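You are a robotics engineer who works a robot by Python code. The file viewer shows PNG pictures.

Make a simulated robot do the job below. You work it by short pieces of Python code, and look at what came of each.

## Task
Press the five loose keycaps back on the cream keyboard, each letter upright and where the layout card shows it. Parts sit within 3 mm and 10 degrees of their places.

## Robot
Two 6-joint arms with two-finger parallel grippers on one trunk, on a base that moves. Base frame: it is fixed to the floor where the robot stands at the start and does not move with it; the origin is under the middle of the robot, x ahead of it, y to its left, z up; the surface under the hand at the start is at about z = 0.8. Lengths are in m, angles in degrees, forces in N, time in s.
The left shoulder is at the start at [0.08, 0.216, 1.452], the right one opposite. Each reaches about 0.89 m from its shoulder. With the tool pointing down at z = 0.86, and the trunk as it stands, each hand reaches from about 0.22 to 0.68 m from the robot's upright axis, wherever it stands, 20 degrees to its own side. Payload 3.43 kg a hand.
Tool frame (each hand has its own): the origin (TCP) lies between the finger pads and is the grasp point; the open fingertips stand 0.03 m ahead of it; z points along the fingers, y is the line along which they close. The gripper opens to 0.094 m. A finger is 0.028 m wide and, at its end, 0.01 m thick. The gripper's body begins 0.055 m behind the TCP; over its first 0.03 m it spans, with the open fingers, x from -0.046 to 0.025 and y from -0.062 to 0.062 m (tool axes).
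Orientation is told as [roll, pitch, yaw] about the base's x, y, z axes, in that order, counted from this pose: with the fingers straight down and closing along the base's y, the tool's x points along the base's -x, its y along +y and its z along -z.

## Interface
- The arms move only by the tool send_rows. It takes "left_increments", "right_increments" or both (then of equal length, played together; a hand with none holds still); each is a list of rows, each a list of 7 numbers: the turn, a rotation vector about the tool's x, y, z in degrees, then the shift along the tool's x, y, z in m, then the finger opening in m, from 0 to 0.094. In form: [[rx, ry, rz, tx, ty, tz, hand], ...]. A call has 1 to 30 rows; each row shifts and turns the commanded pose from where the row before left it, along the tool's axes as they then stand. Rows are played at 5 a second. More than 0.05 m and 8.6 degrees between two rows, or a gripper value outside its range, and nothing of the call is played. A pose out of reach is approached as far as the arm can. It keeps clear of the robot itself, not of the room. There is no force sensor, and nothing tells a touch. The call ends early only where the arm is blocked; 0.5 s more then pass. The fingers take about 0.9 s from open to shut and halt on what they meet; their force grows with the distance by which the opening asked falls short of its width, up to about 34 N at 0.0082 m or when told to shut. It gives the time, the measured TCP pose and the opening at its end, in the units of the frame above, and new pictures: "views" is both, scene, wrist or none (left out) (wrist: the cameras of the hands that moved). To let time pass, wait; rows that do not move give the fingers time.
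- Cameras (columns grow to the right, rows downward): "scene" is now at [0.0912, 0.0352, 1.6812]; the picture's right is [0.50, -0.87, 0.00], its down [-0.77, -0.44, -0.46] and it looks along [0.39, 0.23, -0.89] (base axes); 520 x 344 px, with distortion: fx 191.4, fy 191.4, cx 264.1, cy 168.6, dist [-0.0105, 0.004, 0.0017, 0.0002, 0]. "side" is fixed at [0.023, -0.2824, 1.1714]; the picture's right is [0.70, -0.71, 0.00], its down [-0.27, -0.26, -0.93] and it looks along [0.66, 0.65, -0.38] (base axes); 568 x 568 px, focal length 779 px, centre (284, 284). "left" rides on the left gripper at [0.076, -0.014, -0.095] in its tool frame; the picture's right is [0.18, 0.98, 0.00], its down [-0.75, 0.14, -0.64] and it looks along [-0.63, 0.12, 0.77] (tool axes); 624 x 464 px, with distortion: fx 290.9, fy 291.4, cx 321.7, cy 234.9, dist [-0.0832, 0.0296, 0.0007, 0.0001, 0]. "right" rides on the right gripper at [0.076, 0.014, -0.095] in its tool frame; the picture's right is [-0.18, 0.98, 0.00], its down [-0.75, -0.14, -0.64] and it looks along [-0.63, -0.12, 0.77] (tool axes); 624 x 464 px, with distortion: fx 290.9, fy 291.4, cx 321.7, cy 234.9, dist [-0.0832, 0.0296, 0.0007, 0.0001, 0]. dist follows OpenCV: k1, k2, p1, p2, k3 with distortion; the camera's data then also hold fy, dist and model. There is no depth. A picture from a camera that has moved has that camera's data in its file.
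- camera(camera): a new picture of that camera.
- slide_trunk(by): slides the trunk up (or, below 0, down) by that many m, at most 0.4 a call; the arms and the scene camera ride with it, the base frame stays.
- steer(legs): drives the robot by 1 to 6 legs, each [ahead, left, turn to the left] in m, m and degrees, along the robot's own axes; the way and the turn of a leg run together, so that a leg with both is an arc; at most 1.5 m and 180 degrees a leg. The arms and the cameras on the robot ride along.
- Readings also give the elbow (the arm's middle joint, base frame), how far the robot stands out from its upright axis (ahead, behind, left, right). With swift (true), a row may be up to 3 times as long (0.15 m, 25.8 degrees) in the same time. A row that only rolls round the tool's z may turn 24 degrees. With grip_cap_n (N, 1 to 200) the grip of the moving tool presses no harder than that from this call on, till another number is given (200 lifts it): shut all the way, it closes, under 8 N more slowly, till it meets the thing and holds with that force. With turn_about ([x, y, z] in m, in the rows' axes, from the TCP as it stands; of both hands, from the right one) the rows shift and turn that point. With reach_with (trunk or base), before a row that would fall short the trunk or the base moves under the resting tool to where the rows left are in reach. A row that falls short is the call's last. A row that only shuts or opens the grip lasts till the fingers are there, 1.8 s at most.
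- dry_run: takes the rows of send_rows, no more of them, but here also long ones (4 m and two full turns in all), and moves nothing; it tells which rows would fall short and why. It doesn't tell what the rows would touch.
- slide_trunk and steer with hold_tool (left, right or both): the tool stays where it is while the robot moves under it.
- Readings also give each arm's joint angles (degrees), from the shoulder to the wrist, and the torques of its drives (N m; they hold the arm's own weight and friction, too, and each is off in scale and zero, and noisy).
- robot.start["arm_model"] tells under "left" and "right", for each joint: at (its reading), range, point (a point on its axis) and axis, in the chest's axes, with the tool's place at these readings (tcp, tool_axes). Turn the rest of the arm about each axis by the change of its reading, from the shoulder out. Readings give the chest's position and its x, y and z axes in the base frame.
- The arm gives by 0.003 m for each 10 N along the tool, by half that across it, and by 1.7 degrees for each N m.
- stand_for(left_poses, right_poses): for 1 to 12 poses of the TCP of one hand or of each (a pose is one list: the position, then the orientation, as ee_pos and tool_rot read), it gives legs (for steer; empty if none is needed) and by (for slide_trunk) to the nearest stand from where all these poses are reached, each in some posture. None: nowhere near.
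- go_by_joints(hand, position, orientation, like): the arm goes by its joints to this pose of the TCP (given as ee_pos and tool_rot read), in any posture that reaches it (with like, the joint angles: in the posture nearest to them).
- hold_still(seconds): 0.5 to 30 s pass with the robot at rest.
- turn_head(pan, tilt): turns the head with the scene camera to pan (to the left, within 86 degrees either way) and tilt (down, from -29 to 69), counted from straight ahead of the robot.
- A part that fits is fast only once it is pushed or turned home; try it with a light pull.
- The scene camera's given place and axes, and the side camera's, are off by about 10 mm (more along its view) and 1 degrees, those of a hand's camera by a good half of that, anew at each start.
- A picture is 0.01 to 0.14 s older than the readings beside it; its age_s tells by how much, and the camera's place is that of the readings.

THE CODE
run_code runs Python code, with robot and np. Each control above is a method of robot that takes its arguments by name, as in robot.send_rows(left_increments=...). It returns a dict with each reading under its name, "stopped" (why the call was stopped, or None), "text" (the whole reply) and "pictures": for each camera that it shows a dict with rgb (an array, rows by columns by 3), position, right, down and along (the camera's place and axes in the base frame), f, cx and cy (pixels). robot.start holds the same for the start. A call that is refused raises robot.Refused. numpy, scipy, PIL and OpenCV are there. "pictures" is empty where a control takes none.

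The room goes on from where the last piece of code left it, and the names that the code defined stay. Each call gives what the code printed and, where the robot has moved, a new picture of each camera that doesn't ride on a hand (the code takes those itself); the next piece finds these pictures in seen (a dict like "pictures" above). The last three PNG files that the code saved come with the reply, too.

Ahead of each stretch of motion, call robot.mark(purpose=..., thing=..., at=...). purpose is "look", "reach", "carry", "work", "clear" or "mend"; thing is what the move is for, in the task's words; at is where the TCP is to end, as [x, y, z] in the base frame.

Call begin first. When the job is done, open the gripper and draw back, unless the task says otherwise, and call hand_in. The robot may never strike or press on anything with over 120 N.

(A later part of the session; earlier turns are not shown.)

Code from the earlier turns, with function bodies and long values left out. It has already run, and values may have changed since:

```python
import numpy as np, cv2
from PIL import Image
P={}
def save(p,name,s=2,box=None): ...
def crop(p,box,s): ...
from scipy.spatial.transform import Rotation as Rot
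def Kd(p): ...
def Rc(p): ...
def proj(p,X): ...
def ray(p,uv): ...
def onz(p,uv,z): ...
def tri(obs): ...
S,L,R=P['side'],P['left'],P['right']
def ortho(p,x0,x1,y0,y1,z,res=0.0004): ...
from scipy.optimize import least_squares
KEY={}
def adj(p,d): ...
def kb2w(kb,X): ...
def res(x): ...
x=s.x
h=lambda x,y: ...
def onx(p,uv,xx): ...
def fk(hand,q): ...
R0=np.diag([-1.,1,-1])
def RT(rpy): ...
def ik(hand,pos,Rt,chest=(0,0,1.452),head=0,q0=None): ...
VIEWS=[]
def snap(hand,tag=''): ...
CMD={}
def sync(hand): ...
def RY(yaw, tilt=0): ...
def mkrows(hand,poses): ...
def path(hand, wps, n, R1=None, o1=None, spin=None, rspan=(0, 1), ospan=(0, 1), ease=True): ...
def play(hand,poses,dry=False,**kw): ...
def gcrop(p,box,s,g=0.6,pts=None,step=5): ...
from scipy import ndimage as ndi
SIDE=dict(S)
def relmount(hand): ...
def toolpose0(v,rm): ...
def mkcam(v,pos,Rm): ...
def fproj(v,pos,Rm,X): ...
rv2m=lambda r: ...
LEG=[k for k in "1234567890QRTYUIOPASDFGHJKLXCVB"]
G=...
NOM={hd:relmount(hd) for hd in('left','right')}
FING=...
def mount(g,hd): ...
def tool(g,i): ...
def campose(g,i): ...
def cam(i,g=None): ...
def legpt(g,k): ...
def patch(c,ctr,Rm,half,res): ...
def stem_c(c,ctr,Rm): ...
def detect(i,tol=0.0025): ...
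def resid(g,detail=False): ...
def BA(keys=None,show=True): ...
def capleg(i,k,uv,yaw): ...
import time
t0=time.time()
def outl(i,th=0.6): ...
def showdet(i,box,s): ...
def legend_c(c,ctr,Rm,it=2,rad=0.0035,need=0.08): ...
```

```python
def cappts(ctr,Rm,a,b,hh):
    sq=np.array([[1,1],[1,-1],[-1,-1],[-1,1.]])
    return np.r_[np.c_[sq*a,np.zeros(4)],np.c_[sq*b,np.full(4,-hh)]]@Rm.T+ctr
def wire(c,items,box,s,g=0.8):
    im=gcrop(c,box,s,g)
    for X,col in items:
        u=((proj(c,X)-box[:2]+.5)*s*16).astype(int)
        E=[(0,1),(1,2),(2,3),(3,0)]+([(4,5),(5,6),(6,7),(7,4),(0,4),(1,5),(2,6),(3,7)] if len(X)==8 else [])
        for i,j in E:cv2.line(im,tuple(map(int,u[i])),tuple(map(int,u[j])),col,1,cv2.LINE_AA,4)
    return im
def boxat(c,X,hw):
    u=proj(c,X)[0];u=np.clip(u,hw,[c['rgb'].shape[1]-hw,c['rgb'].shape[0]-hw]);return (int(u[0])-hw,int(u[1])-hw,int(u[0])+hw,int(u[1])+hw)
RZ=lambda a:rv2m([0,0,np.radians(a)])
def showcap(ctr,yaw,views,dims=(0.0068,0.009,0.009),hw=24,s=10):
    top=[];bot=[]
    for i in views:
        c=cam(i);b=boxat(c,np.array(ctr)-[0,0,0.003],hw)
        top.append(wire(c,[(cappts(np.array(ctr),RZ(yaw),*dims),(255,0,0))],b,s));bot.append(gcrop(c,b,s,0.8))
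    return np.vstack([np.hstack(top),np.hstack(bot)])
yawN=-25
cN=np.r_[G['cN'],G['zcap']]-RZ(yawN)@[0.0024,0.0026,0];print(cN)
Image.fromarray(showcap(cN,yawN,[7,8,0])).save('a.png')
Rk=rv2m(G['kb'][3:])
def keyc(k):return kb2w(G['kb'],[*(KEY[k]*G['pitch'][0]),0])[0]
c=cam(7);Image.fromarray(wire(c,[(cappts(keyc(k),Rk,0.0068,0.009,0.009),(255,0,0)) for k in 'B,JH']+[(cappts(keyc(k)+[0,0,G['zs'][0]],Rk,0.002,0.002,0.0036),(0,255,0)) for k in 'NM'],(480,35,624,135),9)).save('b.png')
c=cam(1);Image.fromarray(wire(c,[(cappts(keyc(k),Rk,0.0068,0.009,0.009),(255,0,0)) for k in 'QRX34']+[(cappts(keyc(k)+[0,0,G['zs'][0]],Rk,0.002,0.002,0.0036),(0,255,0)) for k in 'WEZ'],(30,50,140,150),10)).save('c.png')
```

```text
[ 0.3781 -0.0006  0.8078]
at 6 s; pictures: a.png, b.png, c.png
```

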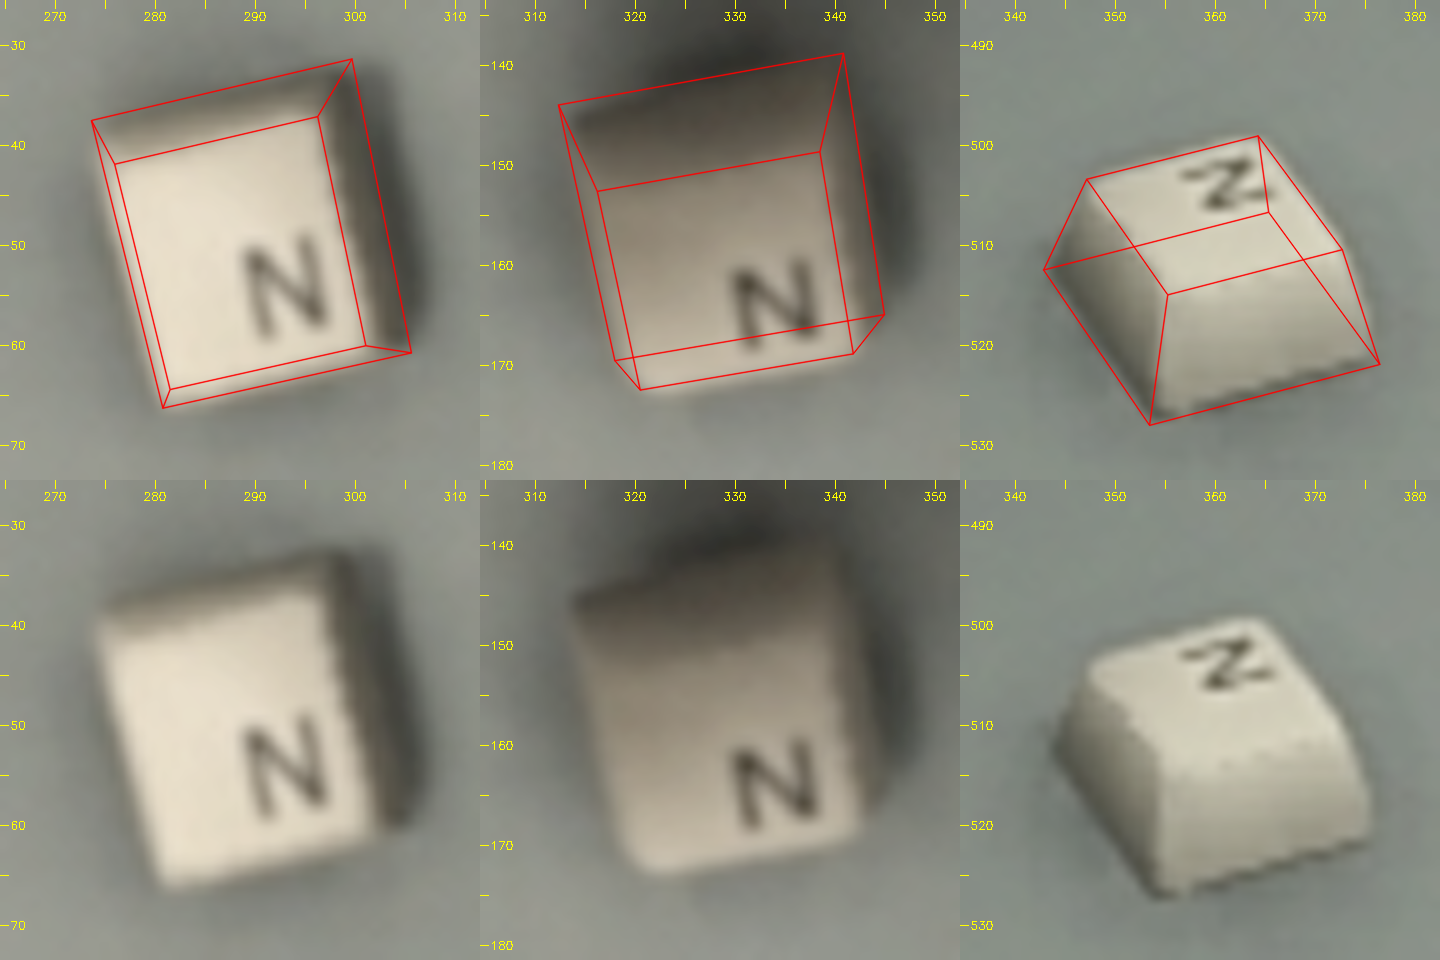

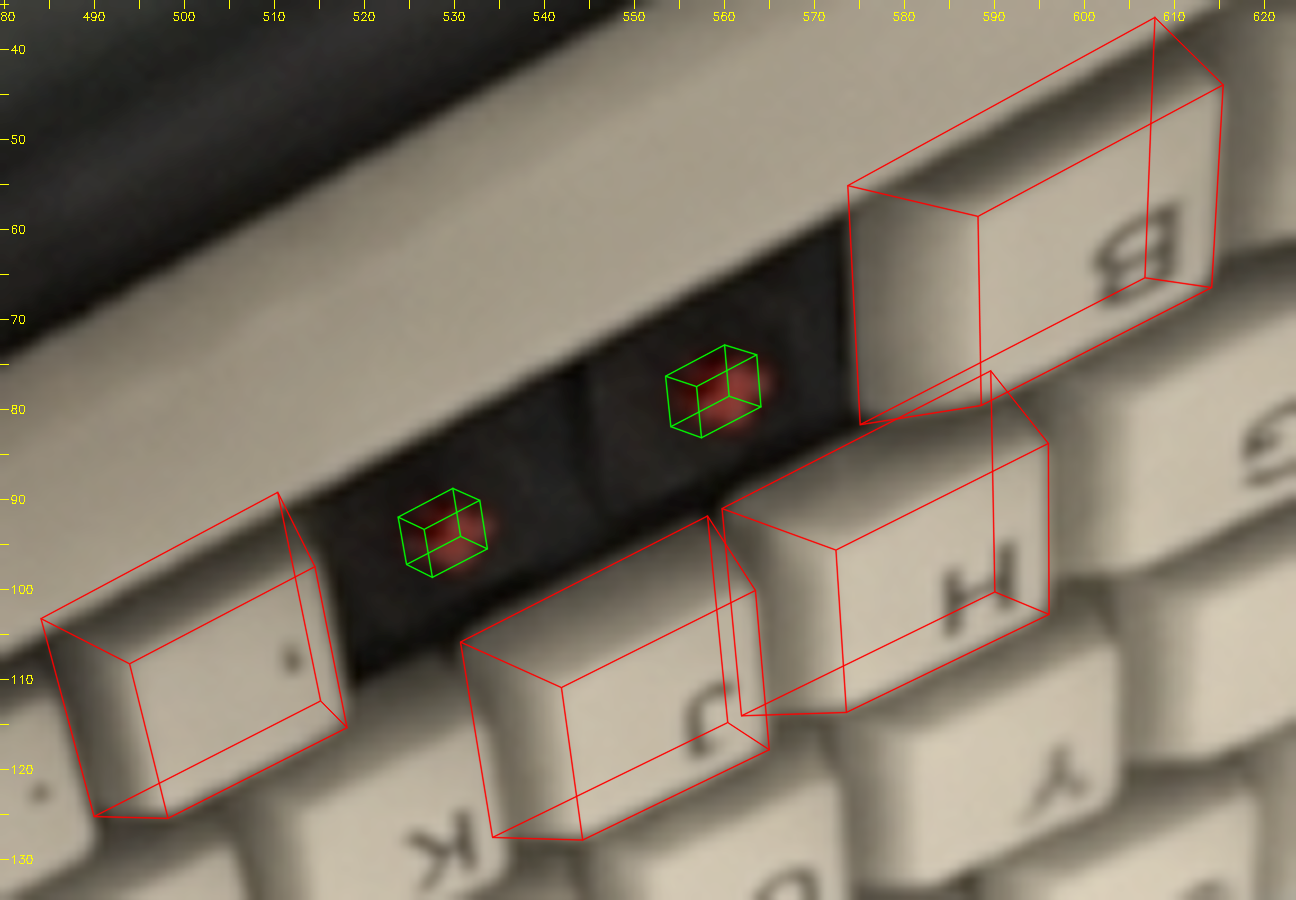

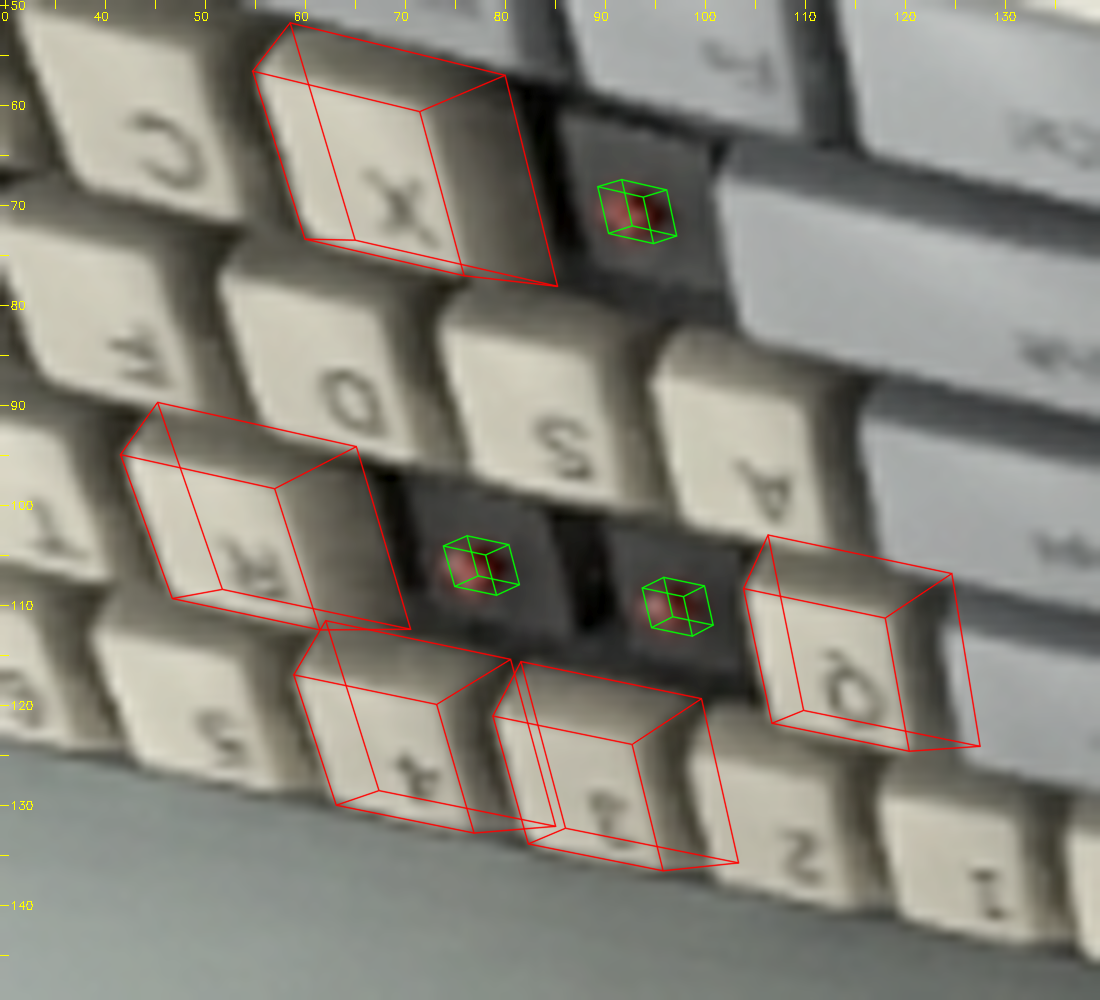

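```python
def rpy_of(Rt):return Rot.from_matrix(Rt@R0.T).as_euler('xyz',degrees=True)
def corr(hand,i,pos,Rt):
    # commanded pose that brings the true tool (as fitted in view i) to pos,Rt
    if i<0:i+=len(VIEWS)
    p,Rm=tool(G,i);pc,Rcm,_=CMD[hand]
    return pc+(np.array(pos)-p),Rt@Rm.T@Rcm
print(tool(G,8)[0],rpy_of(tool(G,8)[1]),CMD['right'][0])
tp=cN+[0.0001,0,0.03-0.0035]
pc,Rc_=corr('right',8,tp,RY(-25))
robot.mark(purpose='reach',thing='N keycap',at=tp.tolist())
ps=path('right',[pc+[0,0,0.02],pc],4,Rc_,0.025)
play('right',ps);v=snap('right','atN');i=len(VIEWS)-1
print(detect(i));c=cam(i);capleg(i,'N',proj(c,[*G['cN'],G['zcap'][0]])[0],-25);print(outl(i,0.0))
def fingerwire(i,o=None):
    if i<0:i+=len(VIEWS)
    p,Rt=tool(G,i);o=VIEWS[i]['open'] if o is None else o;w,do,zt=G['fing'];out=[]
    for sgn in(-1,1):
        y0=sgn*(o/2+do);y1=sgn*(o/2+0.01)
        out.append((np.array([[w,y0,zt],[-w,y0,zt],[-w,y1,zt],[w,y1,zt]])@Rt.T+p,(0,255,0)))
    return out
Image.fromarray(wire(c,[(cappts(cN,RZ(-25),0.0069,0.009,0.009),(255,0,0))]+fingerwire(i),(265,145,385,245),10)).save('a.png')
s_=robot.camera(camera='side')['pictures']['side'];SS=dict(cam(0));SS['rgb']=s_['rgb']
Image.fromarray(wire(SS,[(cappts(cN,RZ(-25),0.0069,0.009,0.009),(255,0,0))]+fingerwire(i),(315,460,415,545),10)).save('b.png')
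```

```text
[ 0.3752 -0.0028  0.8745] [ -0.228    0.0625 -25.3334] [ 0.376 -0.003  0.875]
right t 7.6 stopped None pos [0.3803, -0.0006, 0.8335] rot [0.2, 0.1, -24.9] open 0.0251 | cmd [ 0.379  -0.0008  0.8348] 
   q [-34.3, 2.7, 0.0, 94.9, 0.4, -97.6, 32.5] tq [-0.52, 8.19, -2.21, 10.02, 0.58, 0.4, -0.04]
('90OPL', '')
no legend 9 N
{'9': [-1.5, 0.8], '0': [-2.8, 1.6], 'O': [-1.7, 0.6], 'P': [-3.0, 1.2], 'L': [-1.6, 0.8]}
at 8 s; pictures: scene, side, a.png, b.png
```

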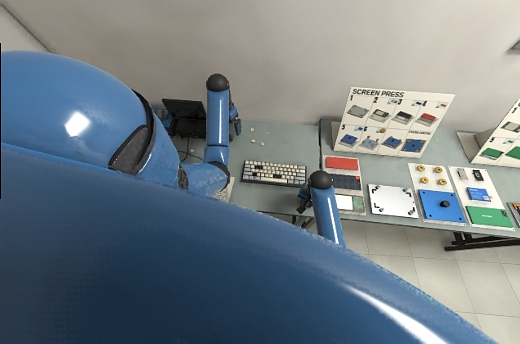

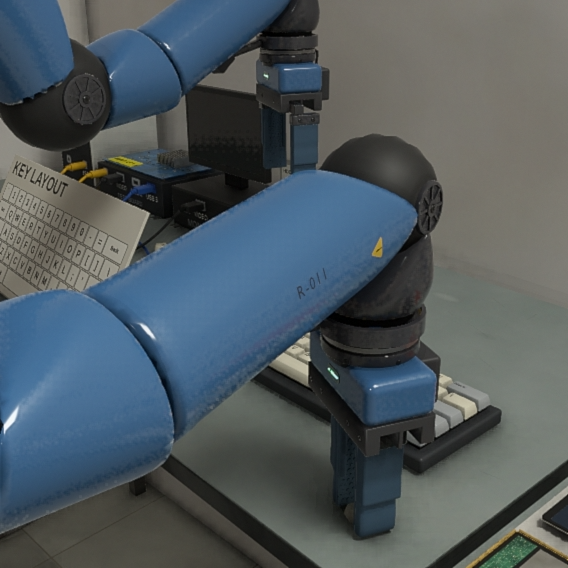

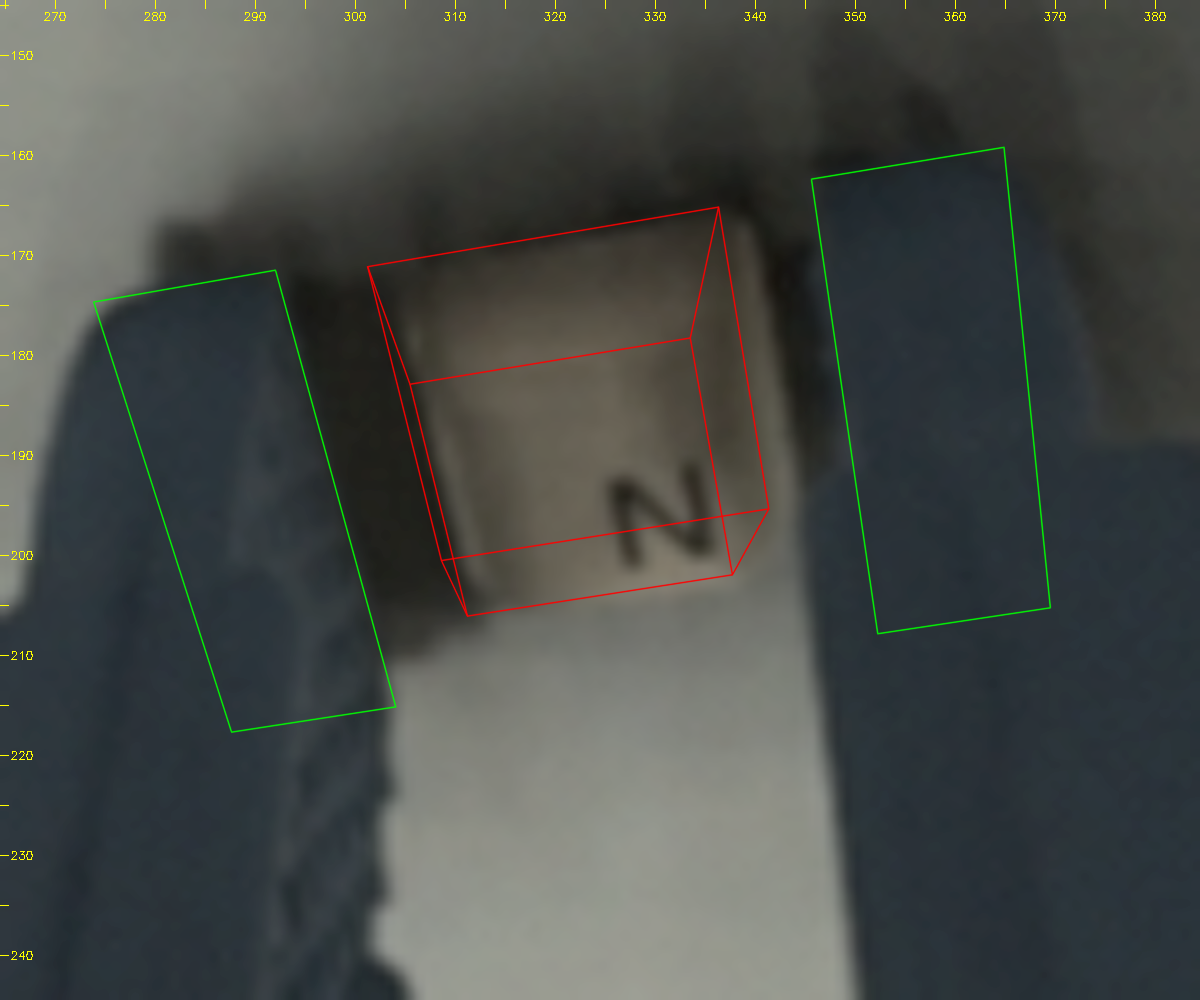

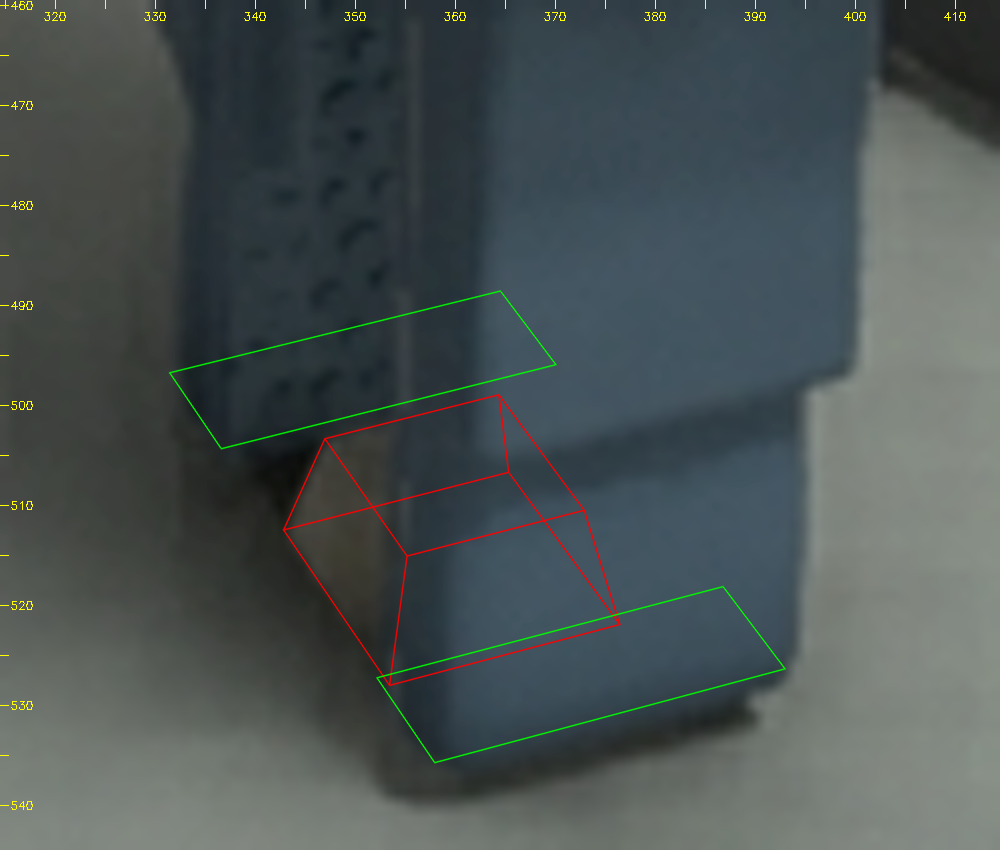

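```python
import inspect
def capleg(i,k,uv,yaw=0,need=0.04):
    if i<0:i+=len(VIEWS)
    c=cam(i);X=onz(c,uv,G['zcap'][0])[0];r=legend_any(c,X,np.eye(3),need=need)
    if r is None: print('no legend',i,k);return
    VIEWS[i].setdefault('caps',{})[k]=r[0];G.setdefault('c'+k,r[1][:2].copy());print(i,k,r)
def legend_any(c,X,Rm,need=0.04):
    u=proj(c,X)[0].astype(int);m=np.median(c['rgb'][max(0,u[1]-5):u[1]+6,max(0,u[0]-5):u[0]+6]);c2=dict(c)
    c2['rgb']=np.clip(c['rgb']*max(1,110/m),0,255).astype(np.uint8)
    return legend_c(c2,X,Rm,need=need)
capleg(9,'N',(331,196))
_res0=resid
def resid(g,detail=False):
    if detail:return _res0(g,True)
    r=_res0(g);n=sum(6 if k[0]=='v' else 2 for k in g if k[0] in 'vl');j=len(r)-n
    for k in g:
        if k[0]=='v':r[j:j+3]*=0.0005/0.0007;j+=6
        elif k[0]=='l':j+=2
    return r
VIEWS[8]['leg'].pop('O',None)
BA()
cN=np.r_[G['cN'],G['zcap']]-RZ(yawN)@[0.0023,0.0026,0]
p,Rt=tool(G,9);print('tool',p,rpy_of(Rt),'cap in tool',Rt.T@(cN-p)*1000)
print(VIEWS[9]['tcp'],VIEWS[9]['T0'][0])
Image.fromarray(wire(cam(9),[(cappts(cN,RZ(-25),0.0069,0.009,0.009),(255,0,0))]+fingerwire(9),(265,145,385,245),10,0.5)).save('a.png')
SS=dict(cam(0));SS['rgb']=s_['rgb']
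Image.fromarray(wire(SS,[(cappts(cN,RZ(-25),0.0069,0.009,0.009),(255,0,0))]+fingerwire(9),(315,460,415,545),10,0.5)).save('b.png')
```

```text
9 N (array([330.6891, 195.292 ]), array([0.3819, 0.002 , 0.8078]))
cost 92.7 418
kb [567.69 281.37 828.5   -0.17   1.16 -61.28] +- [0.69 0.49 0.86 1.59 3.39 2.16]
pitch [19.] +- [0.04]
off [2.15 2.84] +- [0.19 0.19]
zs [-6.07] +- [0.24]
side [-1.47  6.81  0.75 -1.48 -4.63  8.42] +- [2.12 2.65 2.11 3.18 2.77 3.51]
fing [13.46  0.69 30.  ] +- [0.09 0.17 0.1 ]
zcap [807.76] +- [0.92]
mleft [ 71.88 -10.   -97.01   4.08  -0.69   7.99] +- [0.55 0.36 0.59 3.41 2.15 1.35]
mright [ 77.1   13.27 -98.85  -0.15   0.89  -0.43] +- [0.47 0.36 0.65 2.55 2.03 1.35]
cN [381.63   0.91] +- [0.49 0.47]
cW [679.54 204.78] +- [0.85 0.58]
cE [701.99 257.93] +- [0.83 0.55]
cM [772.17 265.3 ] +- [1.   0.63]
0 side start 33 0.51 [0. 0. 0.] [0. 0. 0.]
1 left start 22 0.09 [-0.2 -0.1  0.1] [-0.02  0.    0.  ]
2 right start 22 0.15 [-0.2  0.5 -0.1] [ 0.02  0.01 -0.02]
3 left steered 10 0.08 [-0.1 -0.2  0.1] [-0.01  0.   -0.  ]
5 left lowered 3 0.05 [ 0.1  0.4 -0.4] [ 0.02 -0.01 -0.  ]
7 right toN1 18 0.17 [0.9 0.7 0.3] [ 0.02 -0.01 -0.01]
8 right toN2 12 0.2 [-0.  -0.3 -0.4] [-0.02  0.01  0.01]
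9 right atN 6 0.38 [-0.5 -1.   0.4] [ 0.01 -0.01 -0.03]
right fing [-0.2, -0.1, 0.3, 0.3, 0.0, -0.1, -0.1, -0.8, -0.1, -0.5, -0.1, 0.9, -0.2, -0.0, 0.2, -0.2, 0.3, 0.9, -0.1, 0.0]
left fing [-0.1, 0.5, -0.1, -0.9, -0.2, 0.4, 0.5, -0.1]
tool [ 0.3793 -0.002   0.8336] [  0.2525   0.1301 -24.9247] cap in tool [ 1.3445  0.8969 25.8059]
[ 0.3803 -0.0006  0.8335] [ 0.3798 -0.001   0.8332]
at 8 s; pictures: a.png, b.png
```

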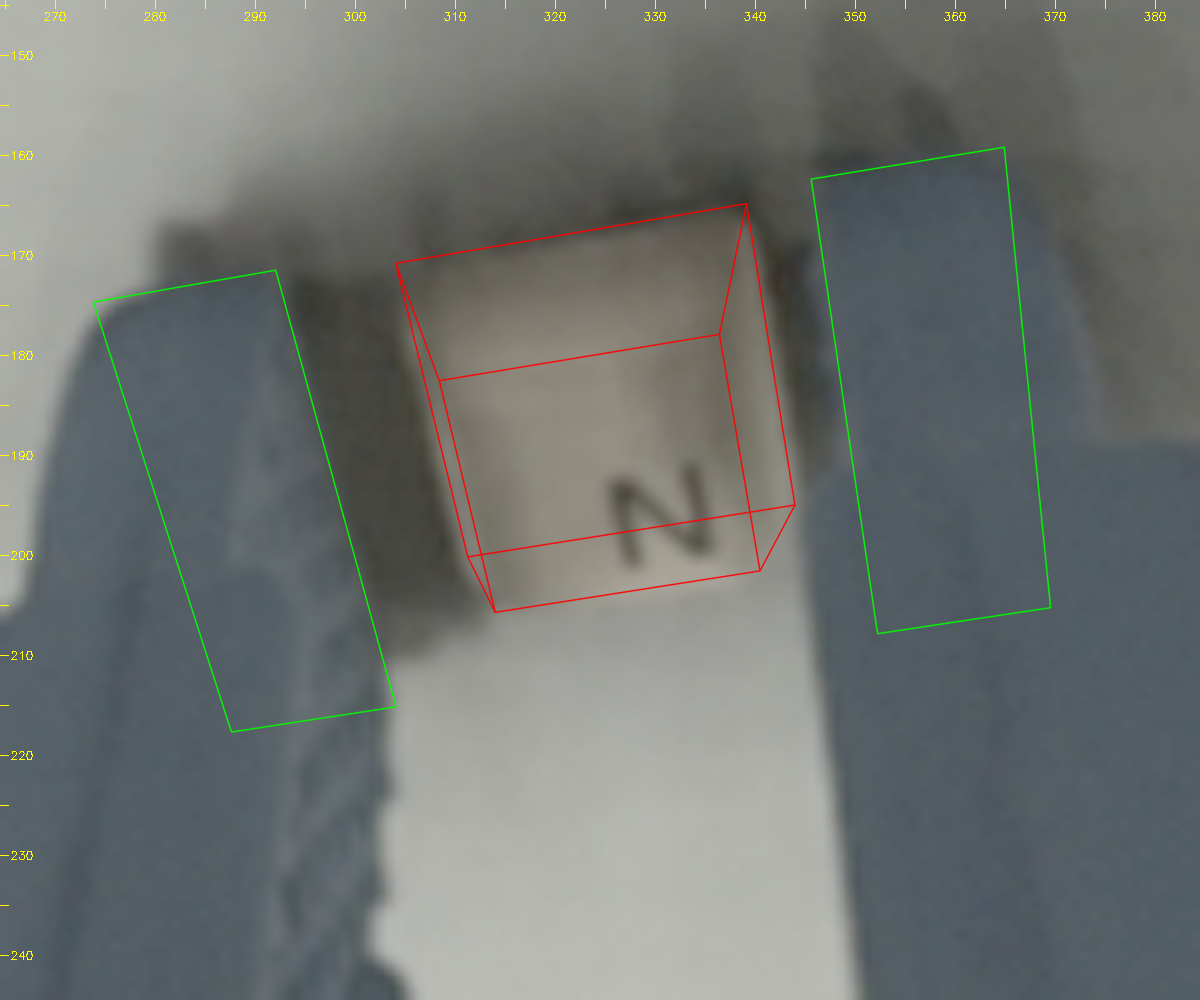

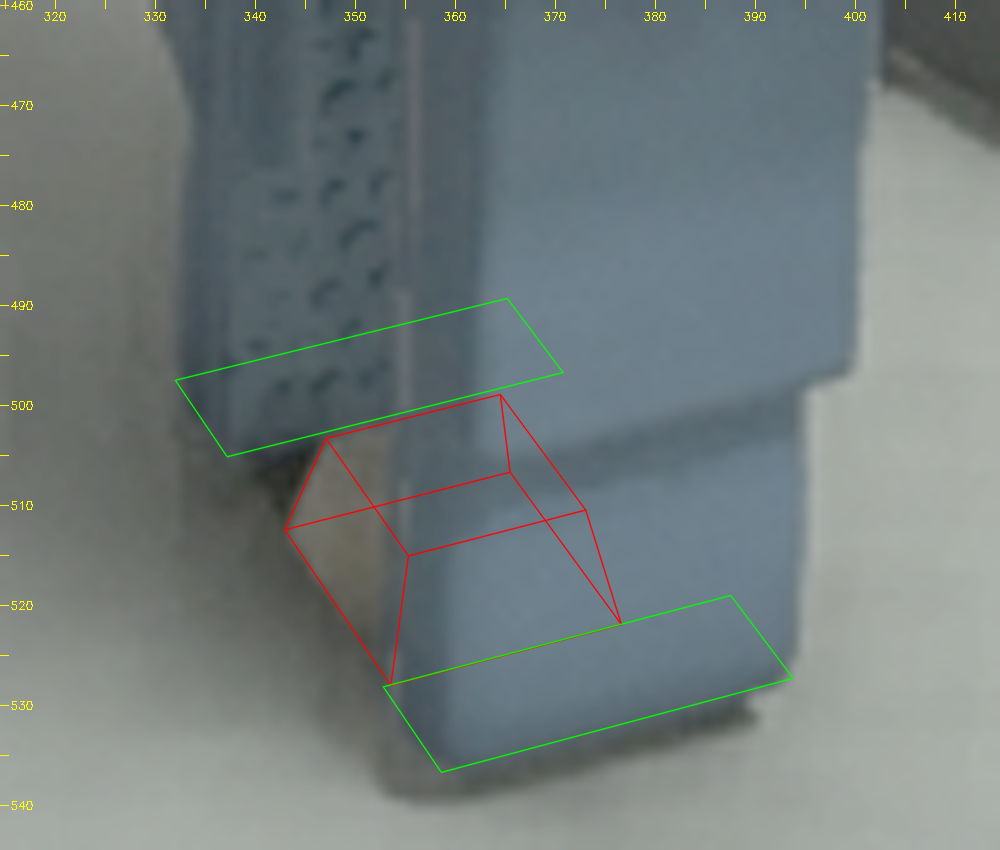

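```python
pc,Rcm,_=CMD['right']
p2=pc+Rcm@np.array([0,0.0006,-0.0006])
play('right',[(p2,Rcm,0.020),(p2,Rcm,0.0)],grip_cap_n=8)
v=snap('right','gripN');i=len(VIEWS)-1;print(detect(i));v['skip']=False
BA(keys=None,show=False)
p,Rt=tool(G,i);print(p,rpy_of(Rt))
Image.fromarray(wire(cam(i),[(cappts(cN,RZ(-25),0.0069,0.009,0.009),(255,0,0))]+fingerwire(i),(265,145,385,245),10,0.5)).save('a.png')
```

```text
right t 9.1 stopped None pos [0.3799, -0.001, 0.8346] rot [0.2, 0.0, -24.9] open 0.0152 | cmd [ 0.3793 -0.0003  0.8354] 
   q [-34.5, 2.9, 0.0, 95.0, 0.3, -97.8, 32.7] tq [-0.19, 8.09, -2.27, 8.22, 0.58, 0.2, 0.02]
('90OPKL', '')
[ 0.3797 -0.0008  0.8352] [  0.273    0.056  -24.8884]
at 9 s; pictures: scene, side, a.png
```

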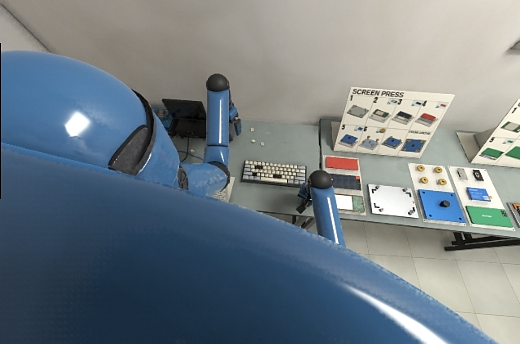

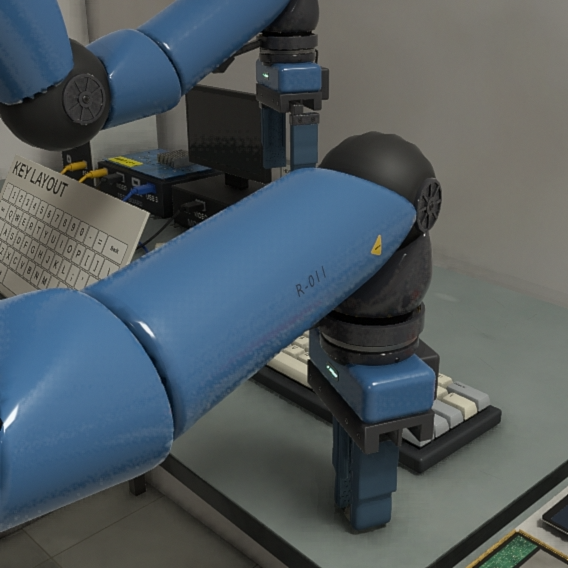

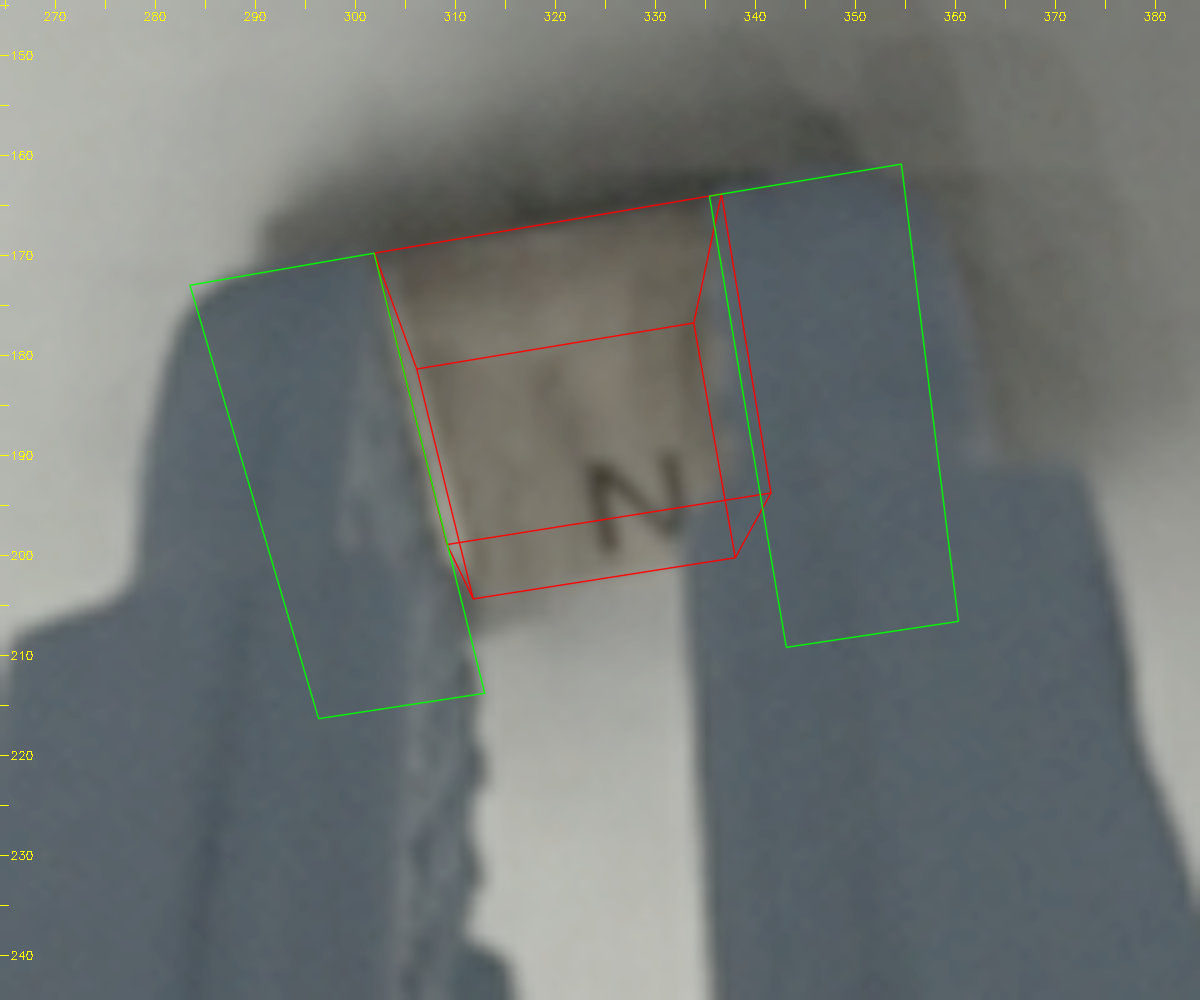

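```python
capT=Rt.T@(cN-p);capT[1]=0;print(capT)
kyaw=np.degrees(G['kb'][5]);print(kyaw,keyc('N'))
Rg=RY(kyaw)
tp=keyc('N')+[0,0,0.009+0.007]-Rg@capT
robot.mark(purpose='carry',thing='N keycap',at=(tp-[0,0,0.0125]).tolist())
pc0=CMD['right'][0]
ps=path('right',[pc0+[0,0,0.065],tp+[-0.01,-0.01,0.03],tp],9,Rg,0.0,rspan=(0.15,0.9))
play('right',ps)
v=snap('right','hoverN');i=len(VIEWS)-1;print(detect(i),outl(i));save(v,'a.png')
```

```text
[0.0013 0.     0.0275]
-3.514547586407564 [0.4922 0.1385 0.8287]
right t 11.2 stopped None pos [0.4928, 0.1366, 0.8694] rot [-0.1, 0.2, -3.6] open 0.0 | cmd [0.4935 0.1384 0.8722] 
   q [-48.2, 27.7, 0.0, 66.4, 0.0, -94.3, 25.0] tq [-0.99, 15.98, -1.82, 9.96, 0.59, 0.34, -0.01]
('1234560QRTYPASDFGLXCVB', 'WEZM') {'1': [0.7, 0.8], '2': [0.7, 0.6], '3': [0.7, 0.5], '4': [0.5, 0.6], '5': [0.2, 1.0], '6': [0.5, 0.4], '0': [1.0, 0.2], 'Q': [0.9, 0.9], 'R': [0.4, 0.9], 'T': [0.3, 1.1], 'Y': [0.7, 0.5], 'P': [1.1, 0.3], 'A': [1.2, 0.9], 'S': [0.9, 1.1], 'D': [0.9, 0.7], 'F': [0.4, 0.9], 'G': [1.1, 0.4], 'L': [0.5, 0.4], 'X': [1.3, 0.9], 'C': [1.3, -0.0], 'V': [1.1, -0.0], 'B': [1.0, 0.6], 'sW': [0.8, 0.8], 'sE': [0.7, 0.5], 'sM': [0.9, 0.5]}
at 11 s; pictures: scene, side, a.png
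```

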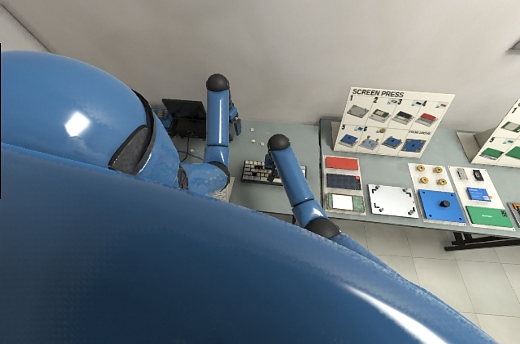

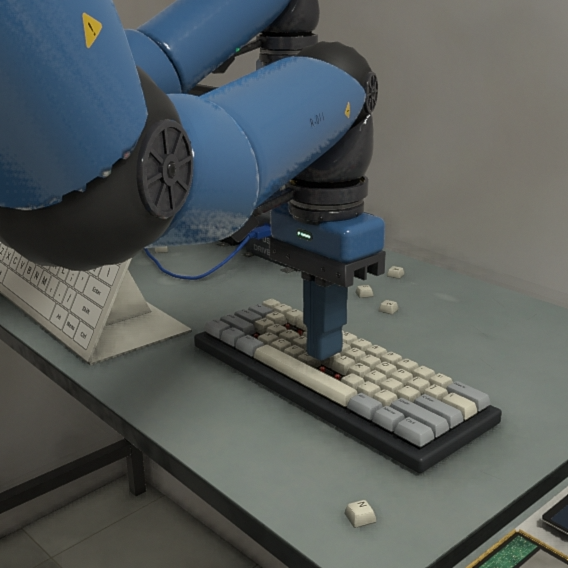

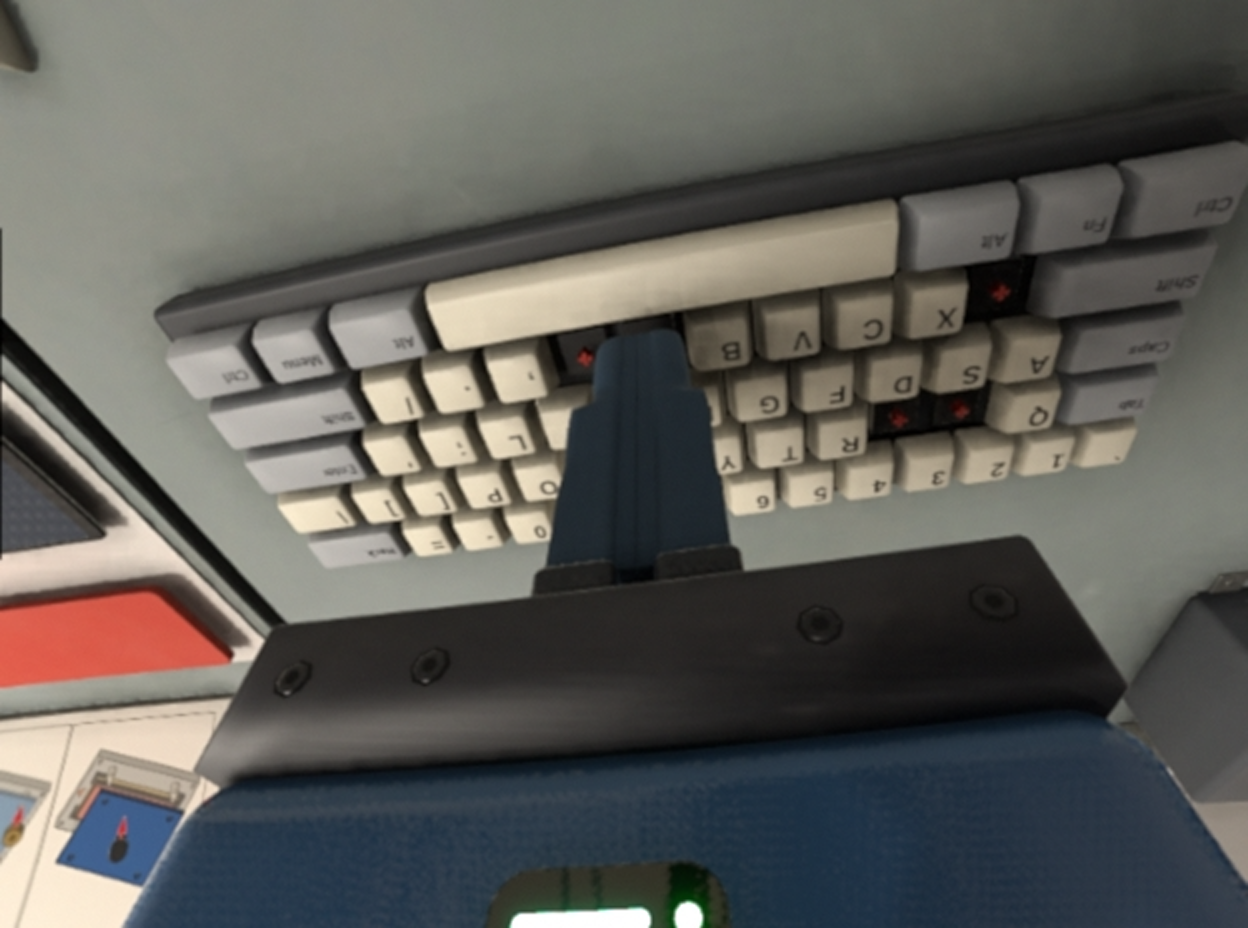

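```python
BA(show=False);print(tool(G,11)[0],VIEWS[11]['T0'][0],G['kb'],G['zcap'],G['mright'])
def side():
    s_=robot.camera(camera='side')['pictures']['side'];SS=dict(cam(0));SS['rgb']=s_['rgb'];return SS
SS=side()
cN=np.r_[G['cN'],G['zcap']]-RZ(yawN)@[0.0023,0.0026,0]
it=[(cappts(cN,RZ(-25),0.0069,0.009,0.009),(255,0,0))]
Image.fromarray(np.vstack([np.hstack([wire(cam(0),it,(335,488,385,538),12),wire(SS,it,(335,488,385,538),12)]),np.hstack([gcrop(cam(0),(335,488,385,538),12),gcrop(SS,(335,488,385,538),12)])])).save('a.png')
print(legend_any(cam(0),np.r_[G['cN'],G['zcap']],np.eye(3)),legend_any(SS,np.r_[G['cN'],G['zcap']],np.eye(3)))
for i in (9,10):print(legend_any(cam(i),np.r_[G['cN'],G['zcap']],np.eye(3)),tool(G,i)[0])
Image.fromarray(wire(SS,fingerwire(11),(290,310,370,390),12,0.5)).save('b.png')
Image.fromarray(wire(cam(11),fingerwire(11),(265,135,385,235),10,0.5)).save('c.png')
```

```text
[0.4926 0.1374 0.8701] [0.4924 0.1371 0.8698] [ 0.5674  0.2814  0.8287 -0.0007  0.     -0.0611] [0.8079] [ 0.077   0.013  -0.0989  0.0007  0.0023  0.0003]
(array([361.2733, 503.8283]), array([0.3817, 0.0011, 0.8079])) (array([361.4903, 503.8533]), array([0.3818, 0.001 , 0.8079]))
(array([330.6952, 195.293 ]), array([0.3816, 0.001 , 0.8079])) [ 0.3793 -0.0019  0.8335]
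(array([327.1312, 194.1678]), array([0.3812, 0.0004, 0.8079])) [ 0.3796 -0.0009  0.8352]
at 11 s; pictures: a.png, b.png, c.png
```

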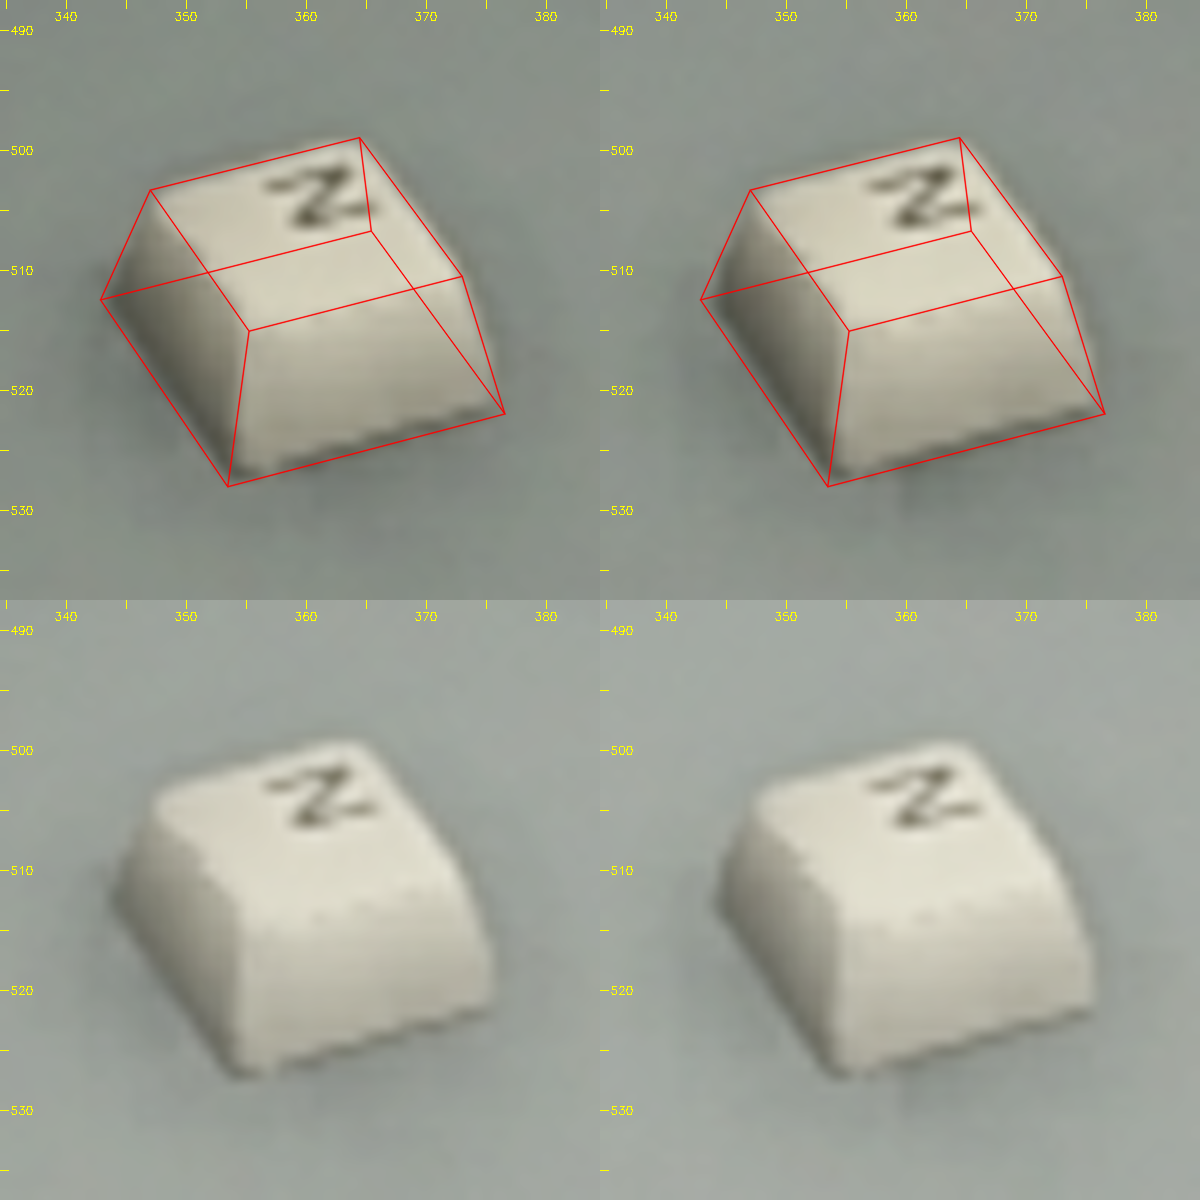

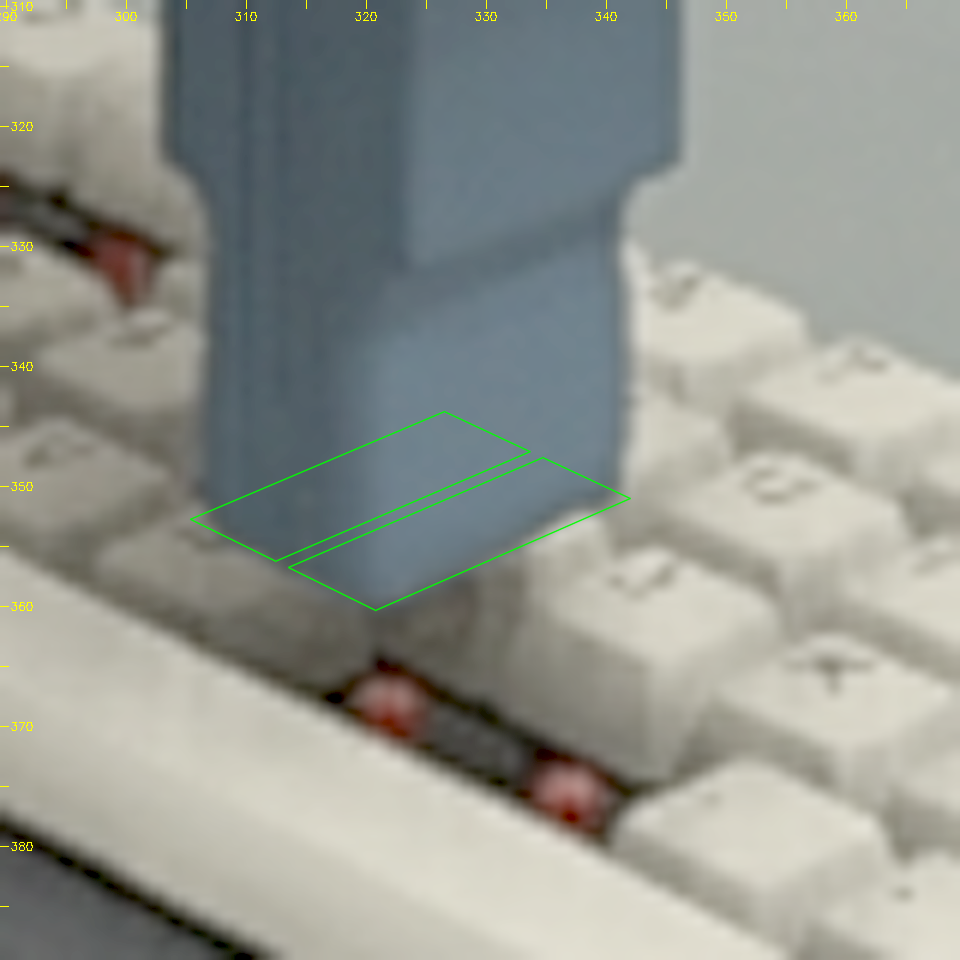

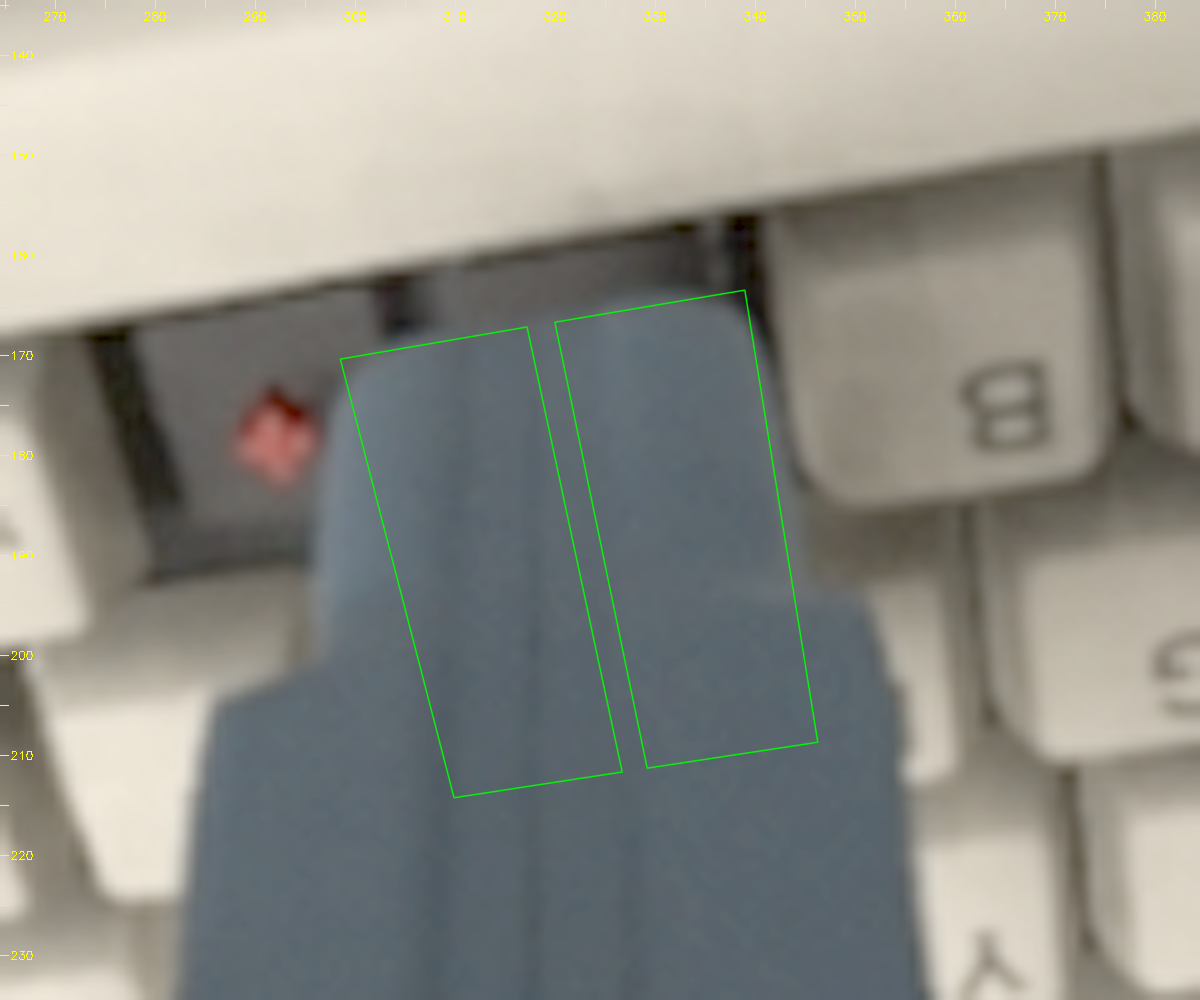

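```python
acc=np.mean([robot.camera(camera='side')['pictures']['side']['rgb'].astype(float) for _ in range(6)],0)
SS['rgb']=acc.astype(np.uint8)
def loft(ctr,Rm,prof,r=0.0012):
    pts=[]
    for z,a in prof:
        for k,(sx,sy) in enumerate([(1,1),(-1,1),(-1,-1),(1,-1)]):
            for t in np.linspace(0,np.pi/2,5)+k*np.pi/2:pts.append([sx*(a-r)+r*np.cos(t),sy*(a-r)+r*np.sin(t),z])
    return np.array(pts)@Rm.T+ctr
def hull(im,c,X,box,s,col):
    u=((proj(c,X)-box[:2]+.5)*s*16).astype(np.int32);hh=cv2.convexHull(u);cv2.polylines(im,[hh],True,col,1,cv2.LINE_AA,4);return im
def stretch(c,box,s):
    a=crop(c,box,s).astype(float);lo,hi=np.percentile(a,[0.5,99.8]);return np.ascontiguousarray(np.clip((a-lo)/(hi-lo)*255,0,255).astype(np.uint8))
b=(338,492,382,534);cc=cN+[0.0001,-0.0001,0]
A=hull(stretch(SS,b,15),SS,loft(cc,RZ(-25),[(0,0.007),(-0.009,0.009)]),b,15,(255,0,0))
B=hull(stretch(SS,b,15),SS,loft(cc,RZ(-25),[(0,0.007),(-0.005,0.009),(-0.009,0.009)]),b,15,(255,0,0))
Image.fromarray(np.hstack([A,B])).save('a.png')
Image.fromarray(stretch(SS,(385,370,505,455),11)).save('b.png')
Image.fromarray(np.hstack([stretch(SS,(352,262,410,320),12),stretch(SS,(195,292,253,350),12)])).save('c.png')
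```

```text
at 11 s; pictures: a.png, b.png, c.png
```

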